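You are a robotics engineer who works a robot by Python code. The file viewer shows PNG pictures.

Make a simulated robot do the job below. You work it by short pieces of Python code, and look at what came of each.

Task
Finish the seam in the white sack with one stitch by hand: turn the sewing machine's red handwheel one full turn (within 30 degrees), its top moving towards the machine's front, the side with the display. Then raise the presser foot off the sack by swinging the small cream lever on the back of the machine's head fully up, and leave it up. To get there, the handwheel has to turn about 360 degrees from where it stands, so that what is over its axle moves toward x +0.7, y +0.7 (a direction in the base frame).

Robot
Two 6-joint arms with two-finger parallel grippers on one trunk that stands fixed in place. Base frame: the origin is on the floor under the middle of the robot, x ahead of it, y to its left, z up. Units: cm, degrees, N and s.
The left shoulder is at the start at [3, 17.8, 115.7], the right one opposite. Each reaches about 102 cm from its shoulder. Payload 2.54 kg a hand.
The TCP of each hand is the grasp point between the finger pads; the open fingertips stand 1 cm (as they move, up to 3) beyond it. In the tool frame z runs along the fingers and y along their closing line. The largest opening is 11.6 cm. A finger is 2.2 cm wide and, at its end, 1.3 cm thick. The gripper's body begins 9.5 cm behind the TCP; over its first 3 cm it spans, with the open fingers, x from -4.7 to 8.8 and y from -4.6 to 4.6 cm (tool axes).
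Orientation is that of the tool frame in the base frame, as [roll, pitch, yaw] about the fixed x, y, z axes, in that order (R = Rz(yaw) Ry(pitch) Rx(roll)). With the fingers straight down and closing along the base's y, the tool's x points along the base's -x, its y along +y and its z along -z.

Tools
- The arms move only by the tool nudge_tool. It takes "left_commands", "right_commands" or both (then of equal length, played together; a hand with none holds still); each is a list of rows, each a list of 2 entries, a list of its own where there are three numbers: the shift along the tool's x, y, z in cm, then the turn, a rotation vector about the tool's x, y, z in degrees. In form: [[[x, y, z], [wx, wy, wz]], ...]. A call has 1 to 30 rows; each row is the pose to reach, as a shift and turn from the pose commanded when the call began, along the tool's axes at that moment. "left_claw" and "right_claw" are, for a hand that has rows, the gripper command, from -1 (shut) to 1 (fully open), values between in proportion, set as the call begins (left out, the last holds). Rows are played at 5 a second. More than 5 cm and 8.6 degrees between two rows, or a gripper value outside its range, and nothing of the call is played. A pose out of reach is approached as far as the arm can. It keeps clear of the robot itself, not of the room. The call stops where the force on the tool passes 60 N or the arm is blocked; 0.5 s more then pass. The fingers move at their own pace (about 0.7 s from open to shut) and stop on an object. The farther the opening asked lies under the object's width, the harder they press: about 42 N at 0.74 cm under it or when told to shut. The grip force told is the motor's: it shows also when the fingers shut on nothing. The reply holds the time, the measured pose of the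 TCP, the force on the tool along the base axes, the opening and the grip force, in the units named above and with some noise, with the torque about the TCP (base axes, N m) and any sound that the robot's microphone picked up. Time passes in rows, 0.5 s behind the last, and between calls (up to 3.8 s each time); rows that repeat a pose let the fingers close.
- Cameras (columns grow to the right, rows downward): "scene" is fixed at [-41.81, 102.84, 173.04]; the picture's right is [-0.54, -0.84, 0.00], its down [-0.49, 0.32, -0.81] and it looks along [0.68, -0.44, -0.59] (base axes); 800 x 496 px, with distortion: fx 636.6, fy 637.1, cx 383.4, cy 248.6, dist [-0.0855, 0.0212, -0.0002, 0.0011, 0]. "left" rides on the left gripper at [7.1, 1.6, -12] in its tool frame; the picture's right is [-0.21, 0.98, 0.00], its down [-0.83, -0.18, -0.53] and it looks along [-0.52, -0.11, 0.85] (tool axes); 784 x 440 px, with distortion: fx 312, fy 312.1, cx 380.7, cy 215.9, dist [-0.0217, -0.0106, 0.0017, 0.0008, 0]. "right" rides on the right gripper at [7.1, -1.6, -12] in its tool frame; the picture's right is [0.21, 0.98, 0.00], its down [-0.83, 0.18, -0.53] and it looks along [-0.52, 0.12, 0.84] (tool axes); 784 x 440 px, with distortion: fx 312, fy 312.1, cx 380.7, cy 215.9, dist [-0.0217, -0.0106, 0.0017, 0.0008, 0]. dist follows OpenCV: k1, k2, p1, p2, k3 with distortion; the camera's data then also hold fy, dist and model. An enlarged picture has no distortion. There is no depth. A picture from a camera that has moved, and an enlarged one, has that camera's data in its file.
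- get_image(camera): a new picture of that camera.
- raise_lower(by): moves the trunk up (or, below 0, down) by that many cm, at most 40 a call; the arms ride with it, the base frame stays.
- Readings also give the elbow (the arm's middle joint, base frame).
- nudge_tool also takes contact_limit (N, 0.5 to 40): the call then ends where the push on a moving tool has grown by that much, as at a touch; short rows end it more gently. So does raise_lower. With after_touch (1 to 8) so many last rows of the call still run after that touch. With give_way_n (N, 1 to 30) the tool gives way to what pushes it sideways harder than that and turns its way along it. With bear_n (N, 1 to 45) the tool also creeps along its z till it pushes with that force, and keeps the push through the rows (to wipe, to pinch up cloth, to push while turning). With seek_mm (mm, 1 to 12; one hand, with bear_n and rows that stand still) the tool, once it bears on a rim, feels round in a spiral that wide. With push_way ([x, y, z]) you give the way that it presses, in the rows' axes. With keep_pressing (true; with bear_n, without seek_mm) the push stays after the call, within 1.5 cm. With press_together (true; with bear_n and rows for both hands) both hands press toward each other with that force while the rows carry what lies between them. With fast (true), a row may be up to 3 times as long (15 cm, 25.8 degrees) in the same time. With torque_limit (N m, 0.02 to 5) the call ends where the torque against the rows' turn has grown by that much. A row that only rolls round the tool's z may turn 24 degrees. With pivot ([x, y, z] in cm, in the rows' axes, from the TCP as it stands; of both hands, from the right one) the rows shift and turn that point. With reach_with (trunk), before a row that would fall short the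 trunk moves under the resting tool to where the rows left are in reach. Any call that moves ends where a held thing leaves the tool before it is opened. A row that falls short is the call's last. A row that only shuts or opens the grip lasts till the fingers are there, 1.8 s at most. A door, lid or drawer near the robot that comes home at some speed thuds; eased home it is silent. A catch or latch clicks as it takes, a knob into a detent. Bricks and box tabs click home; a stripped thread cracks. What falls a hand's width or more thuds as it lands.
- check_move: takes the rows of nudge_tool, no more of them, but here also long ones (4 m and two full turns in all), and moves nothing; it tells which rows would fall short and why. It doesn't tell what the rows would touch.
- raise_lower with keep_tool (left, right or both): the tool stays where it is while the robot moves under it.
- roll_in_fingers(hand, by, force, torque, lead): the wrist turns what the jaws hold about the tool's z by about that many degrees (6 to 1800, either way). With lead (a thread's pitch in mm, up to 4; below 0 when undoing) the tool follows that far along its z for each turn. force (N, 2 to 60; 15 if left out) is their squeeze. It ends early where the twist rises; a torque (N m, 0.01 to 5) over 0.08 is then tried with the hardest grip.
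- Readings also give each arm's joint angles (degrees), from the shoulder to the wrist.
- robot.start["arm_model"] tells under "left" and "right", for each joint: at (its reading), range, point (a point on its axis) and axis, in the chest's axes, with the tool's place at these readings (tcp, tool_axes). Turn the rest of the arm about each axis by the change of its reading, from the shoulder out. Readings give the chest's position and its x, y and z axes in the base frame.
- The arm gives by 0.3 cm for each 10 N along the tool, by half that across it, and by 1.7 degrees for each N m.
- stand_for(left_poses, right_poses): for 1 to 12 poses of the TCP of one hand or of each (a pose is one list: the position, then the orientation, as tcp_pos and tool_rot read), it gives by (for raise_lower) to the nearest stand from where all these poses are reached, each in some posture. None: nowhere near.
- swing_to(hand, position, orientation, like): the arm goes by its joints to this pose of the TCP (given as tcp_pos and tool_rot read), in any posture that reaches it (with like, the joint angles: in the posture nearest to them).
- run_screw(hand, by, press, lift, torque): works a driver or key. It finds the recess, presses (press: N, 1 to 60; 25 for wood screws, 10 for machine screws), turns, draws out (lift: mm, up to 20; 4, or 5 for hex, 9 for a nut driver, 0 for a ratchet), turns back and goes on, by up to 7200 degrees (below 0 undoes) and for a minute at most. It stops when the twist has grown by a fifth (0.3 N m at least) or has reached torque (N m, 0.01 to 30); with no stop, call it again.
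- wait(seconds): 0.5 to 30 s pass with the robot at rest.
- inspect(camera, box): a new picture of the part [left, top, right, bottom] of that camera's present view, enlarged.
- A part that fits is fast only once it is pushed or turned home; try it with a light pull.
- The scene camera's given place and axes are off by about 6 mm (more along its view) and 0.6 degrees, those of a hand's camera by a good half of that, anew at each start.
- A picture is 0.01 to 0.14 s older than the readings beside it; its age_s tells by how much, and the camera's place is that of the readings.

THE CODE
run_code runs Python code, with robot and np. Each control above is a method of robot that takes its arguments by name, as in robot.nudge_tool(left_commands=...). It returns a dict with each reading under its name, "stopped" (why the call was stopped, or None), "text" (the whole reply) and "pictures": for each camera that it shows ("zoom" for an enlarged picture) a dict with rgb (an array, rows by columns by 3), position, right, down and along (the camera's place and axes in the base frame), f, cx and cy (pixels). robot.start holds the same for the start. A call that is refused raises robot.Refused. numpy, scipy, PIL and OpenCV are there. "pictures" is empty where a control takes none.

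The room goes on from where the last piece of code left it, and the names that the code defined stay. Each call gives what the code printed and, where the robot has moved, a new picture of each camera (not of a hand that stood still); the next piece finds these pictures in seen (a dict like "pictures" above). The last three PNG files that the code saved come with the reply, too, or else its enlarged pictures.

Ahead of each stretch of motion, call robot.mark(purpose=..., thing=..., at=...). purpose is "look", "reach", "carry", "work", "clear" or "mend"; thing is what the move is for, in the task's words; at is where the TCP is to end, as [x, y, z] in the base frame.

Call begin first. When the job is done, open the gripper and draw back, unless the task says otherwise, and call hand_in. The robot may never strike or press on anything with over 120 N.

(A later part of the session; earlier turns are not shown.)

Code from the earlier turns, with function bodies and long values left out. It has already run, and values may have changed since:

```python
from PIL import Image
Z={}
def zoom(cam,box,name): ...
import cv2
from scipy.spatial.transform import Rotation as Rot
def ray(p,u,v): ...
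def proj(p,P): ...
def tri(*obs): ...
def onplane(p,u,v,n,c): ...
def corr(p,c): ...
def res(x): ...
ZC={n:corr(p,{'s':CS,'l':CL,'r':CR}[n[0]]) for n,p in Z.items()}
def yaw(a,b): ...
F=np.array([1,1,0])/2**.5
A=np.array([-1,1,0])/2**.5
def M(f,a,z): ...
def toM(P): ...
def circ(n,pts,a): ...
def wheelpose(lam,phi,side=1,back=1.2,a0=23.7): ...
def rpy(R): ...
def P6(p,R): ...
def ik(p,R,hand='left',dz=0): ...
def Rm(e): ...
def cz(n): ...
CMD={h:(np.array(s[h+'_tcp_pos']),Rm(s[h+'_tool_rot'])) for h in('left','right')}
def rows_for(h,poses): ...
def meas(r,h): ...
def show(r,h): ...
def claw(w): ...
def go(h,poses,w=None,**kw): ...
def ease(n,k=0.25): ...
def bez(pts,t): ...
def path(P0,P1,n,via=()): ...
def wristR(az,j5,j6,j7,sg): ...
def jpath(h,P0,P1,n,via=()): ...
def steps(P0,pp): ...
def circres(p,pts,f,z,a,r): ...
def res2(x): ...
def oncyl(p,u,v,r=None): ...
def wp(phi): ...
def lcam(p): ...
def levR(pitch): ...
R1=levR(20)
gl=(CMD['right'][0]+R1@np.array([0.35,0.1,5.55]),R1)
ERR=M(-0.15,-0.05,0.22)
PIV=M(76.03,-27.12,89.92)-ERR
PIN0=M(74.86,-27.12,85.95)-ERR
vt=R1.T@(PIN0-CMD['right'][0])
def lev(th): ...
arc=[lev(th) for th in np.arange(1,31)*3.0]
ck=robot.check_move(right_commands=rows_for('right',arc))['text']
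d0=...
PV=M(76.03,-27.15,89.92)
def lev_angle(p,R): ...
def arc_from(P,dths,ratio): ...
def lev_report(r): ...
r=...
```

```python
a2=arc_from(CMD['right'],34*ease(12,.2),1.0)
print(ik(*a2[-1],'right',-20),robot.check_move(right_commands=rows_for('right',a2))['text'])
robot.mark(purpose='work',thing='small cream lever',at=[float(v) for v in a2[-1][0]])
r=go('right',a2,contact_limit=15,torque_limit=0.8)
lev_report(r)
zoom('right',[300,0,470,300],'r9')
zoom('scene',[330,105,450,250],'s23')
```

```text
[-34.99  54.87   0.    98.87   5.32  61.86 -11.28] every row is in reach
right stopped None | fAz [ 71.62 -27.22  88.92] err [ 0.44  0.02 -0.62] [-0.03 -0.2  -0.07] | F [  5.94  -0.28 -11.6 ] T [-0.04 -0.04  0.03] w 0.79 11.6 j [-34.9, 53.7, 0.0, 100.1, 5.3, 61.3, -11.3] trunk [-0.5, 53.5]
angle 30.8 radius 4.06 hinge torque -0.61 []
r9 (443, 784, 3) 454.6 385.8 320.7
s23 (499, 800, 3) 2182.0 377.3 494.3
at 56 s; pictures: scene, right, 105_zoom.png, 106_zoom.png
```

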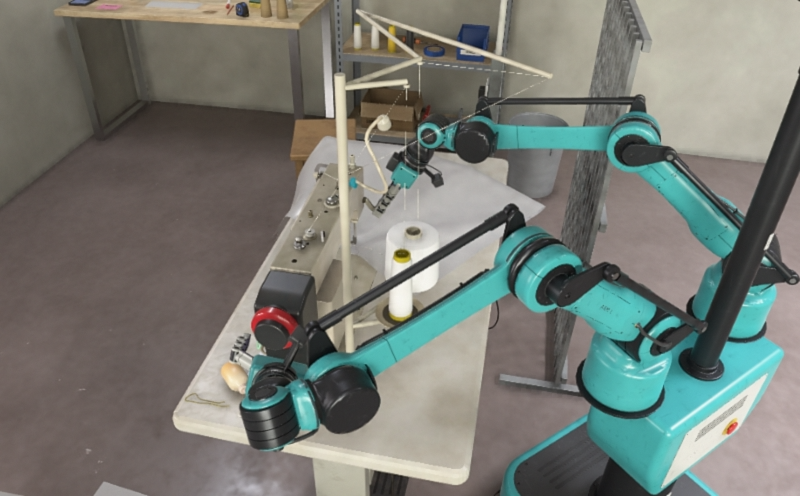

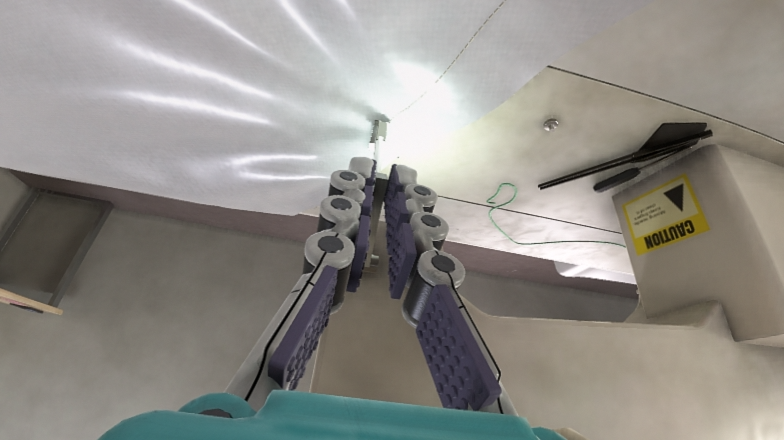

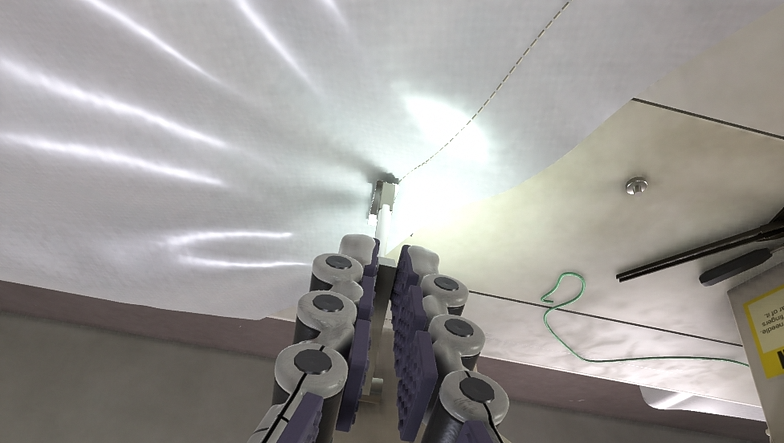

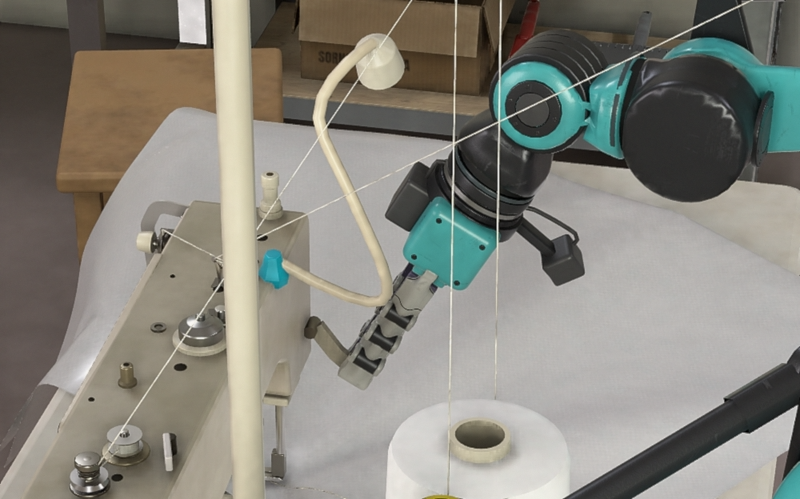

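```python
zoom('scene',[335,170,405,250],'s24')
a=Z['s17']['rgb'][140:499,230:530];b=Z['s24']['rgb'][140:499,230:530]
Image.fromarray(np.hstack([a,b]).astype('uint8')).resize((1200,718),Image.LANCZOS).save('cmp.png')
z=zoom('right',[345,100,415,170],'r10');Image.fromarray(z['rgb'].astype('uint8')).save('foot.png')
z=zoom('right',[335,150,425,280],'r11');Image.fromarray(z['rgb'].astype('uint8')).save('grip.png')
```

```text
s24 (499, 800, 3) 3967.7 483.7 490.4
r10 (443, 784, 3) 1960.1 396.6 732.0
r11 (443, 784, 3) 1063.0 394.5 225.0
at 56 s; pictures: cmp.png, foot.png, grip.png
```

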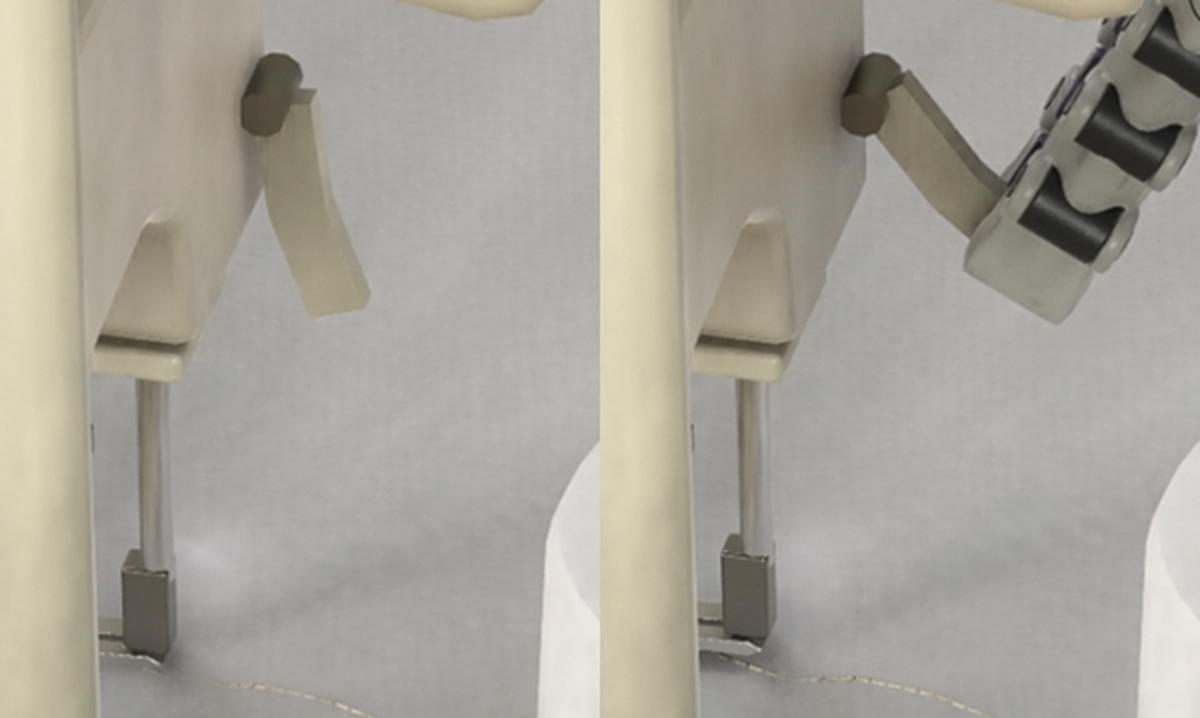

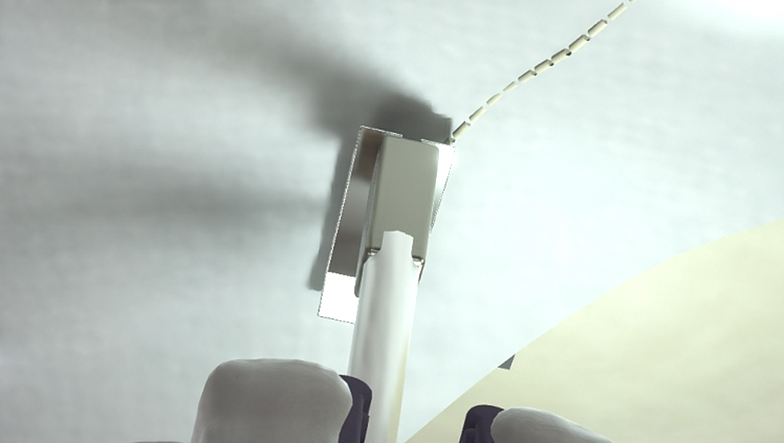

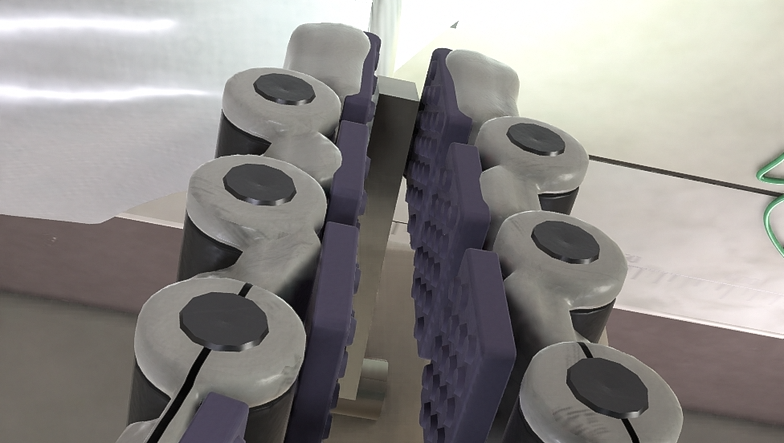

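```python
a3=arc_from(CMD['right'],np.r_[1,np.arange(1,26)*2.6],-0.15)
ck=robot.check_move(right_commands=rows_for('right',a3))['text'];print(ck);assert 'every row' in ck
robot.mark(purpose='work',thing='small cream lever',at=[float(v) for v in a3[-1][0]])
r=go('right',a3,w=0.22,contact_limit=12)
lev_report(r)
zoom('scene',[335,160,415,250],'s25')
zoom('right',[300,60,470,300],'r12')
```

```text
every row is in reach
right stopped stopped in row 9 (right hand): the force on the tool changed by as much as was asked; the commanded pose now lies on the row's line, as far along as the tool got | fAz [ 70.89 -27.22  89.65] err [0. 0. 0.] [0. 0. 0.] | F [ 2.62 -1.63 -0.1 ] T [-0.07  0.14  0.03] w 0.74 42.3 j [-34.7, 51.7, 0.0, 101.4, 5.8, 60.1, -11.8] trunk [-0.5, 53.5]
angle 45.1 radius 4.18 hinge torque 0.13 []
s25 (499, 800, 3) 3524.2 446.7 491.3
r12 (443, 784, 3) 572.2 384.1 288.9
at 59 s; pictures: scene, right, 113_zoom.png, 114_zoom.png
```

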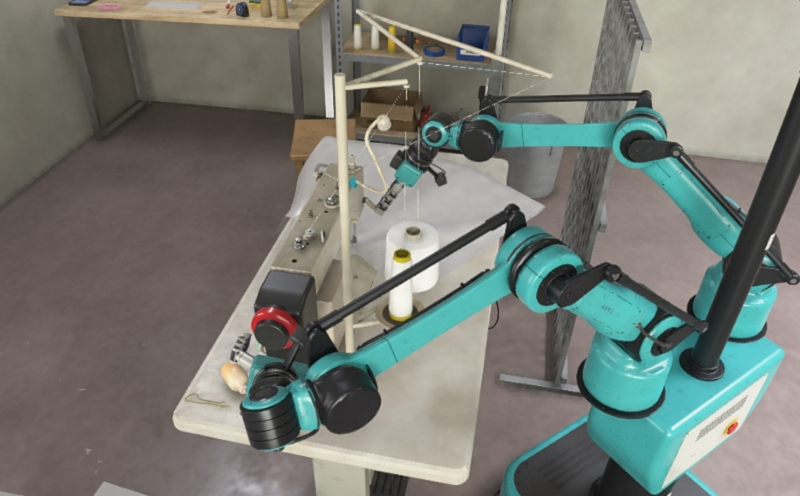

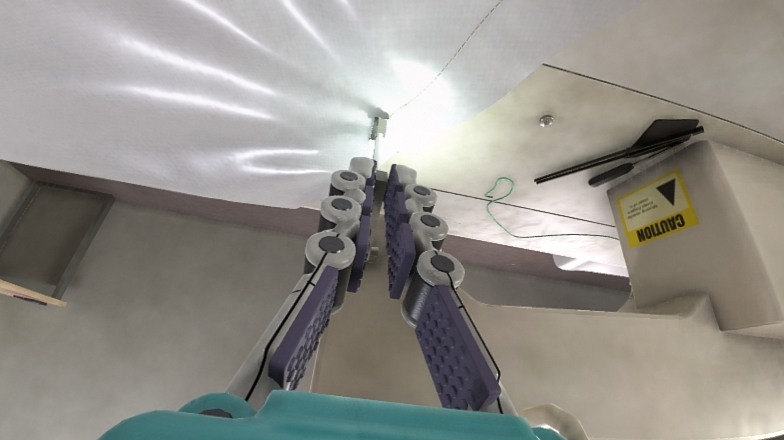

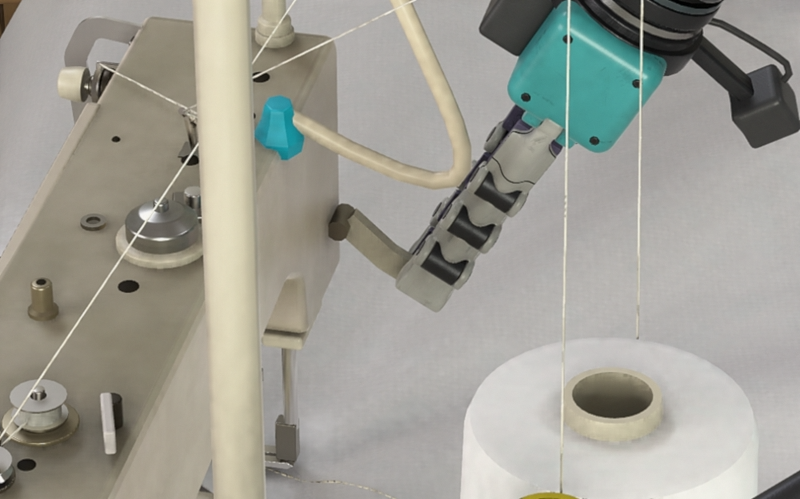

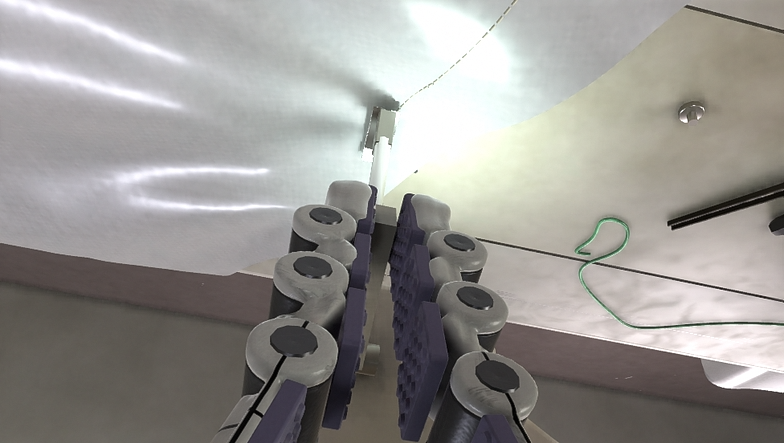

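```python
def lead_arc(P,dths,leads,ratio=0):
    out=[]
    for (p,R),l in zip(arc_from(P,dths,ratio),leads):
        t=np.cross(A,p+R@vt-PV);t/=np.linalg.norm(t);out.append((p+l*t,R))
    return out
dth=np.r_[0,0,0,np.arange(1,25)*2.3];ld=np.r_[.3,.6,.85,np.full(24,.9)]
a4=lead_arc(CMD['right'],dth,ld)
ck=robot.check_move(right_commands=rows_for('right',a4))['text'];print(ck);assert 'every row' in ck
robot.mark(purpose='work',thing='small cream lever',at=[float(v) for v in a4[-5][0]])
r=go('right',a4,contact_limit=32)
lev_report(r);print(r['text'])
zoom('scene',[335,160,415,250],'s26')
zoom('right',[300,60,470,300],'r13')
```

```text
every row is in reach
right stopped stopped in row 19 (right hand): the force on the tool changed by as much as was asked; the commanded pose now lies on the row's line, as far along as the tool got | fAz [ 70.09 -27.03  91.8 ] err [0. 0. 0.] [0. 0. 0.] | F [-0.71 -0.99 -4.4 ] T [ 0.02  0.25 -0.01] w 0.8 41.6 j [-34.6, 49.1, 0.0, 100.0, 6.0, 59.8, -11.9] trunk [-0.5, 53.5]
angle 75.7 radius 4.47 hinge torque -0.03 ['heard: click']
time_s: 62.8
left_tcp_pos: [29.56, 76.25, 97.5]
left_tool_rot: [-148.6, -61.0, -62.7]
left_contact_force: [0.5, 1.1, -0.1]
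left_torque: [0.02, 0.01, 0.01]
left_width: 11.6
left_finger_force: 0.0
left_joint angles: [84.5, 51.3, 0.0, 107.1, 63.9, 110.2, 64.0]
left_elbow: [5.49, 45.15, 117.87]
right_tcp_pos: [68.67, 30.45, 91.8]
right_tool_rot: [-179.8, 30.5, -135.0]
right_contact_force: [0.2, -1.2, -4.4]
right_torque: [-0.16, 0.19, -0.01]
right_width: 0.8
right_finger_force: 41.6
right_joint angles: [-34.6, 49.1, 0.0, 100.0, 6.0, 59.8, -11.9]
right_elbow: [25.12, -2.58, 118.83]
right joints allow a turn about the tool's z of: [180.0, -160.0]
trunk travel left (down, up): [-0.5, 53.5]
chest position: [0.25, 0.31, 95.65]
chest axes: [[1.0, 0.0001, -0.0028], [-0.0001, 1.0, -0.0034], [0.0028, 0.0034, 1.0]]
heard: click
stopped in row 19 (right hand): the force on the tool changed by as much as was asked; the commanded pose now lies on the row's line, as far along as the tool got
s26 (499, 800, 3) 3524.2 446.7 491.3
r13 (443, 784, 3) 572.2 384.1 288.9
at 63 s; pictures: scene, right, 118_zoom.png, 119_zoom.png
```

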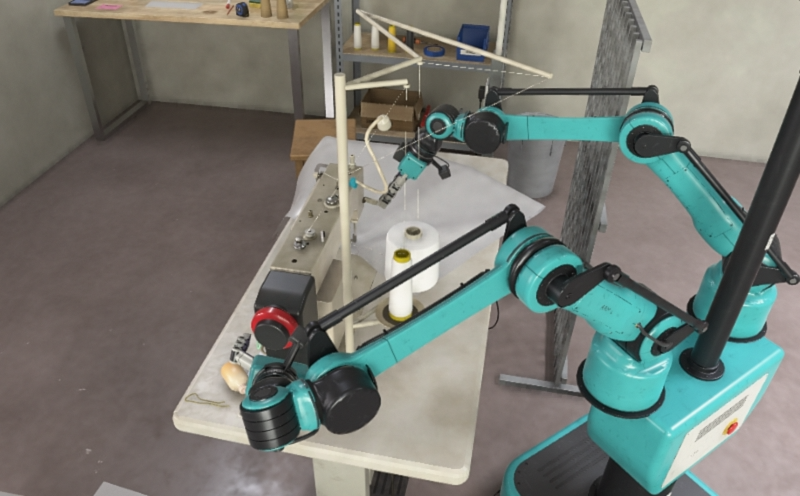

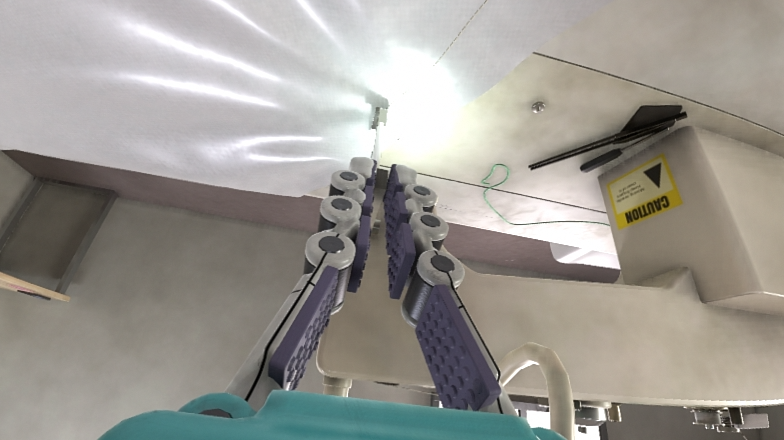

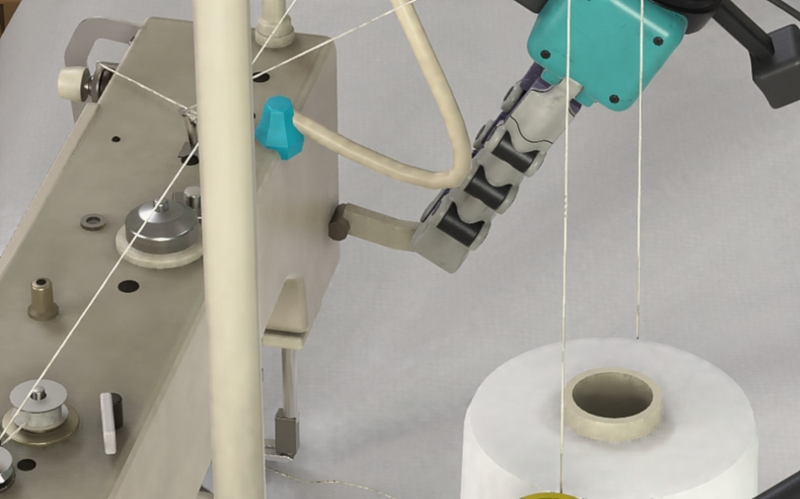

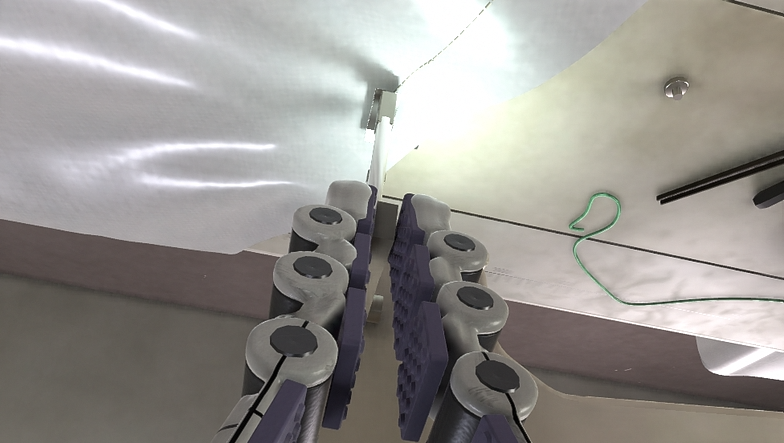

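```python
from PIL import ImageDraw
def levpic(name,ths):
    z=zoom('scene',[335,170,405,250],name);pc=cz(name)
    im=Image.fromarray(z['rgb'][140:499,230:530].astype('uint8')).resize((900,1077),Image.LANCZOS);dr=ImageDraw.Draw(im)
    O=[onplane(ZC['s17'],*uv,A,-26.85) for uv in [(386,192),(393,241),(413,294),(387,298),(365,246)]]
    pv=onplane(ZC['s17'],361,197,A,-26.3)
    for th,col in zip(ths,['red','lime','blue']):
        for u,v in proj(pc,[pv+Rot.from_rotvec(A*np.radians(th)).as_matrix()@(P-pv) for P in O]):
            u=(u-230+.5)*3;v=(v-140+.5)*3;dr.ellipse([u-3,v-3,u+3,v+3],fill=col)
    im.save(name+'.png')
    t=cv2.cvtColor(Z['s17']['rgb'][412:462,288:322].astype('uint8'),cv2.COLOR_RGB2GRAY);g_=cv2.cvtColor(z['rgb'][370:470,286:324].astype('uint8'),cv2.COLOR_RGB2GRAY)
    dy=42-cv2.minMaxLoc(cv2.matchTemplate(g_,t,cv2.TM_CCOEFF_NORMED))[3][1]
    k=-np.diff(proj(pc,[M(78.7,-26.9,77),M(78.7,-26.9,78)])[:,1])[0];print('foot lift cm',dy/k,dy,'pivot',toM(pv))
levpic('s27',[60,70,80])
```

```text
s27 (499, 800, 3) 3967.7 483.7 490.4
foot lift cm 0.9162518053022994 18 pivot [ 76.03 -26.3   89.99]
at 63 s; pictures: s27.png
```

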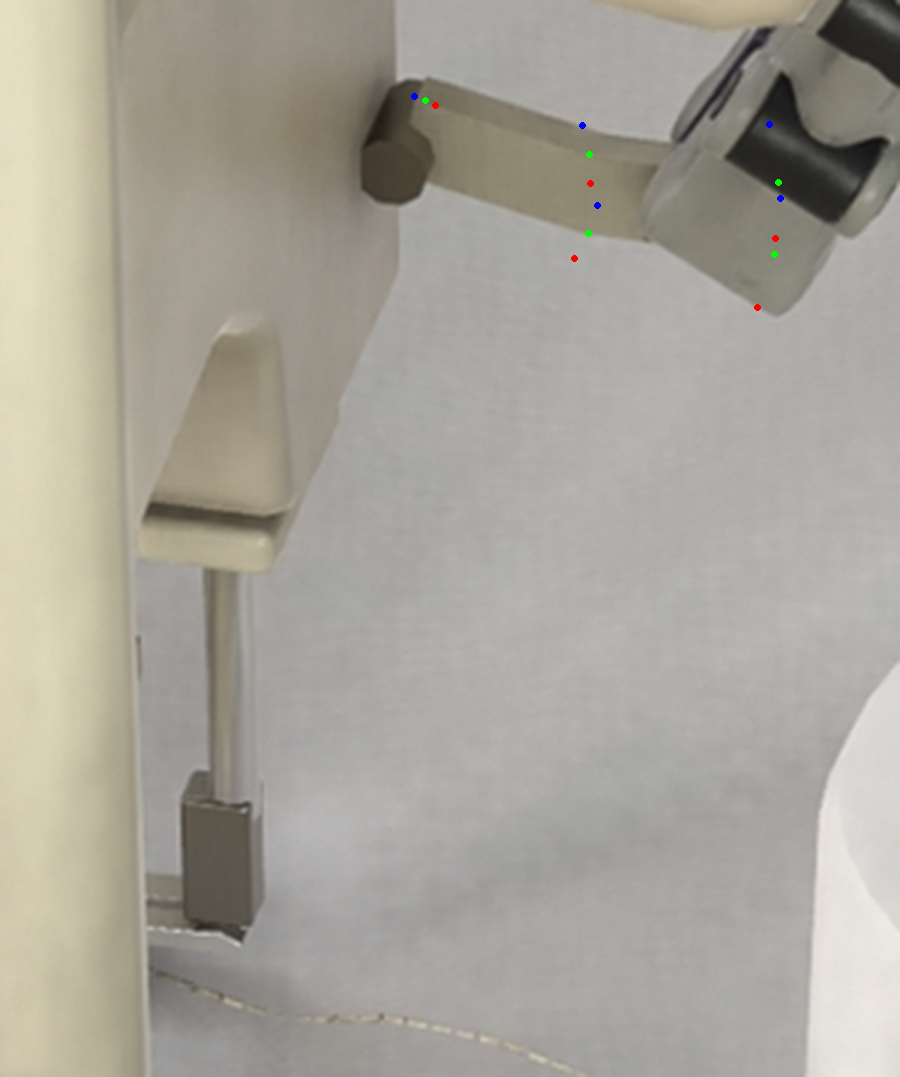

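```python
p,R=CMD['right'];pe=M(55,-29,99)
out=path(CMD['right'],(pe,R),10,via=[p+M(-6,0,5)])
ck=robot.check_move(right_commands=rows_for('right',out))['text'];print(ck);assert 'every row' in ck
robot.mark(purpose='clear',thing='small cream lever',at=[float(v) for v in pe])
r=go('right',[CMD['right']],w=4.0)
assert r['right_width']>3
r=go('right',out);print(r['text'])
levpic('s28',[60,70,80])
z=zoom('scene',[165,130,560,480],'s29');Image.fromarray(z['rgb'].astype('uint8')).save('all.png')
```

```text
every row is in reach
right stopped None | fAz [ 70.12 -27.06  91.8 ] err [ 0.04 -0.04  0.  ] [ 0.09 -0.    0.05] | F [-0.14  0.   -0.3 ] T [ 0.    0.   -0.01] w 4.02 0.1 j [-34.5, 49.4, 0.0, 99.8, 6.0, 59.8, -12.0] trunk [-0.5, 53.5]
right stopped None | fAz [ 54.84 -29.11  98.85] err [-0.16 -0.11 -0.15] [-0.26 -1.1  -0.05] | F [ 1.13 -0.14 -0.1 ] T [-0.01  0.02 -0.02] w 4.02 0.1 j [-29.6, 20.9, 0.0, 105.5, 8.9, 59.5, -17.9] trunk [-0.5, 53.5]
time_s: 67.0
left_tcp_pos: [29.56, 76.23, 97.51]
left_tool_rot: [-148.6, -61.0, -62.7]
left_contact_force: [-0.1, 0.0, 1.0]
left_torque: [-0.04, 0.01, -0.03]
left_width: 11.6
left_finger_force: 0.1
left_joint angles: [84.4, 51.5, 0.0, 107.1, 63.9, 110.1, 64.1]
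left_elbow: [5.5, 45.12, 117.76]
right_tcp_pos: [59.36, 18.19, 98.85]
right_tool_rot: [-179.5, 31.6, -134.9]
right_contact_force: [0.9, 0.7, -0.1]
right_torque: [-0.02, 0.01, -0.02]
right_width: 4.02
right_finger_force: 0.1
right_joint angles: [-29.6, 20.9, 0.0, 105.5, 8.9, 59.5, -17.9]
right_elbow: [13.74, -11.6, 128.68]
right joints allow a turn about the tool's z of: [190.0, -150.0]
trunk travel left (down, up): [-0.5, 53.5]
chest position: [0.24, 0.29, 95.64]
chest axes: [[1.0, 0.0, -0.0019], [0.0, 1.0, -0.0029], [0.0019, 0.0029, 1.0]]
s28 (499, 800, 3) 3967.7 483.7 490.4
foot lift cm 0.9162518053022994 18 pivot [ 76.03 -26.3   89.99]
s29 (499, 800, 3) 891.2 430.6 168.1
at 67 s; pictures: scene, right, s28.png, all.png
```

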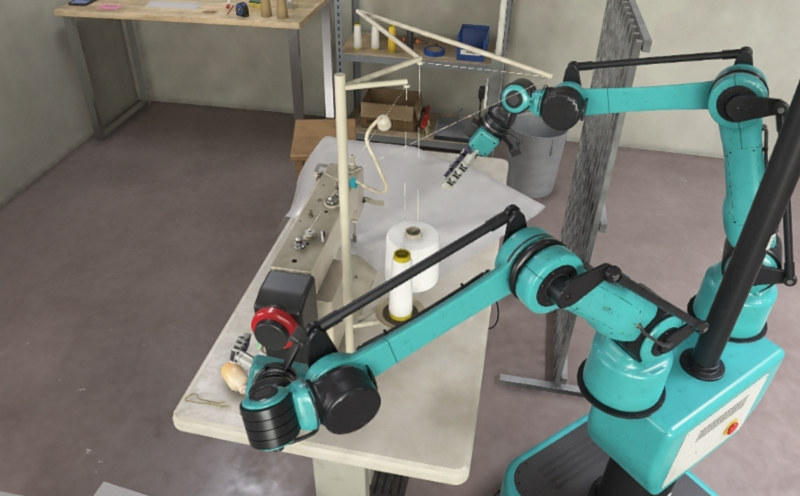

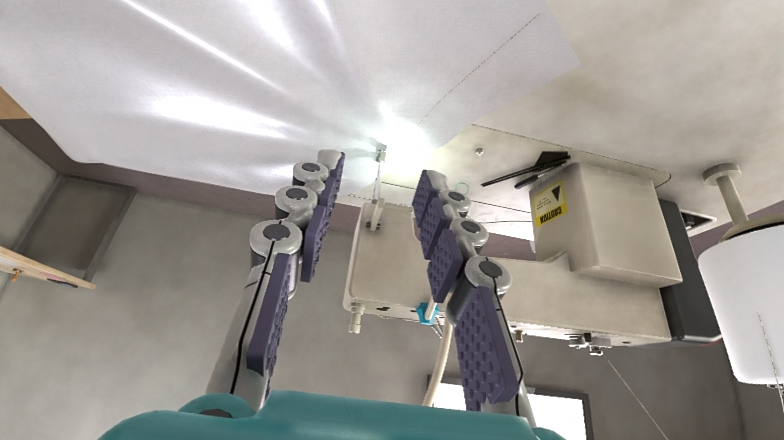

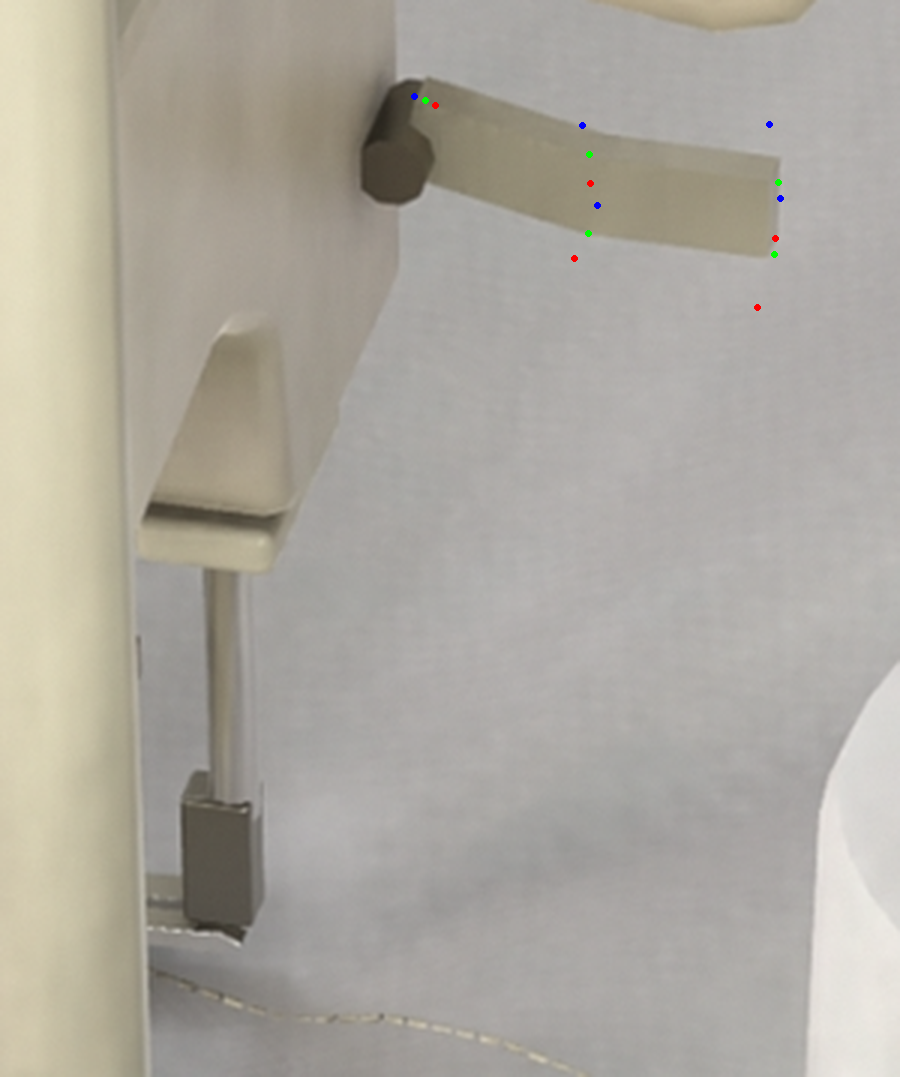

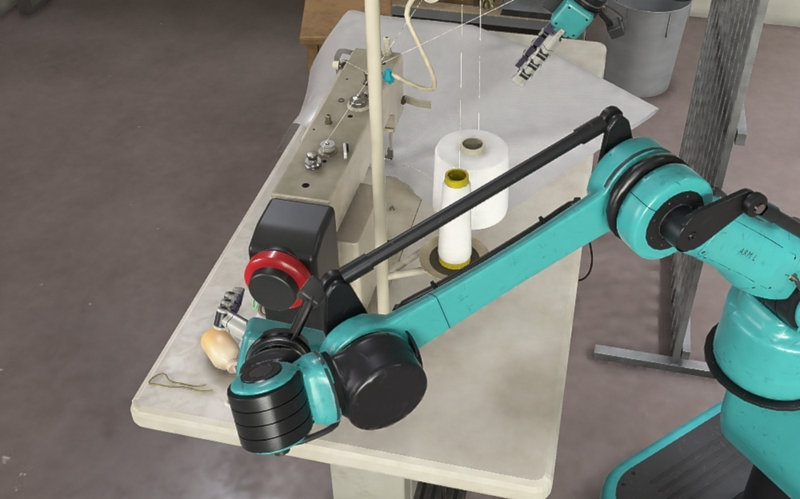

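Request:
hand_in()

```text
Handed in.
```

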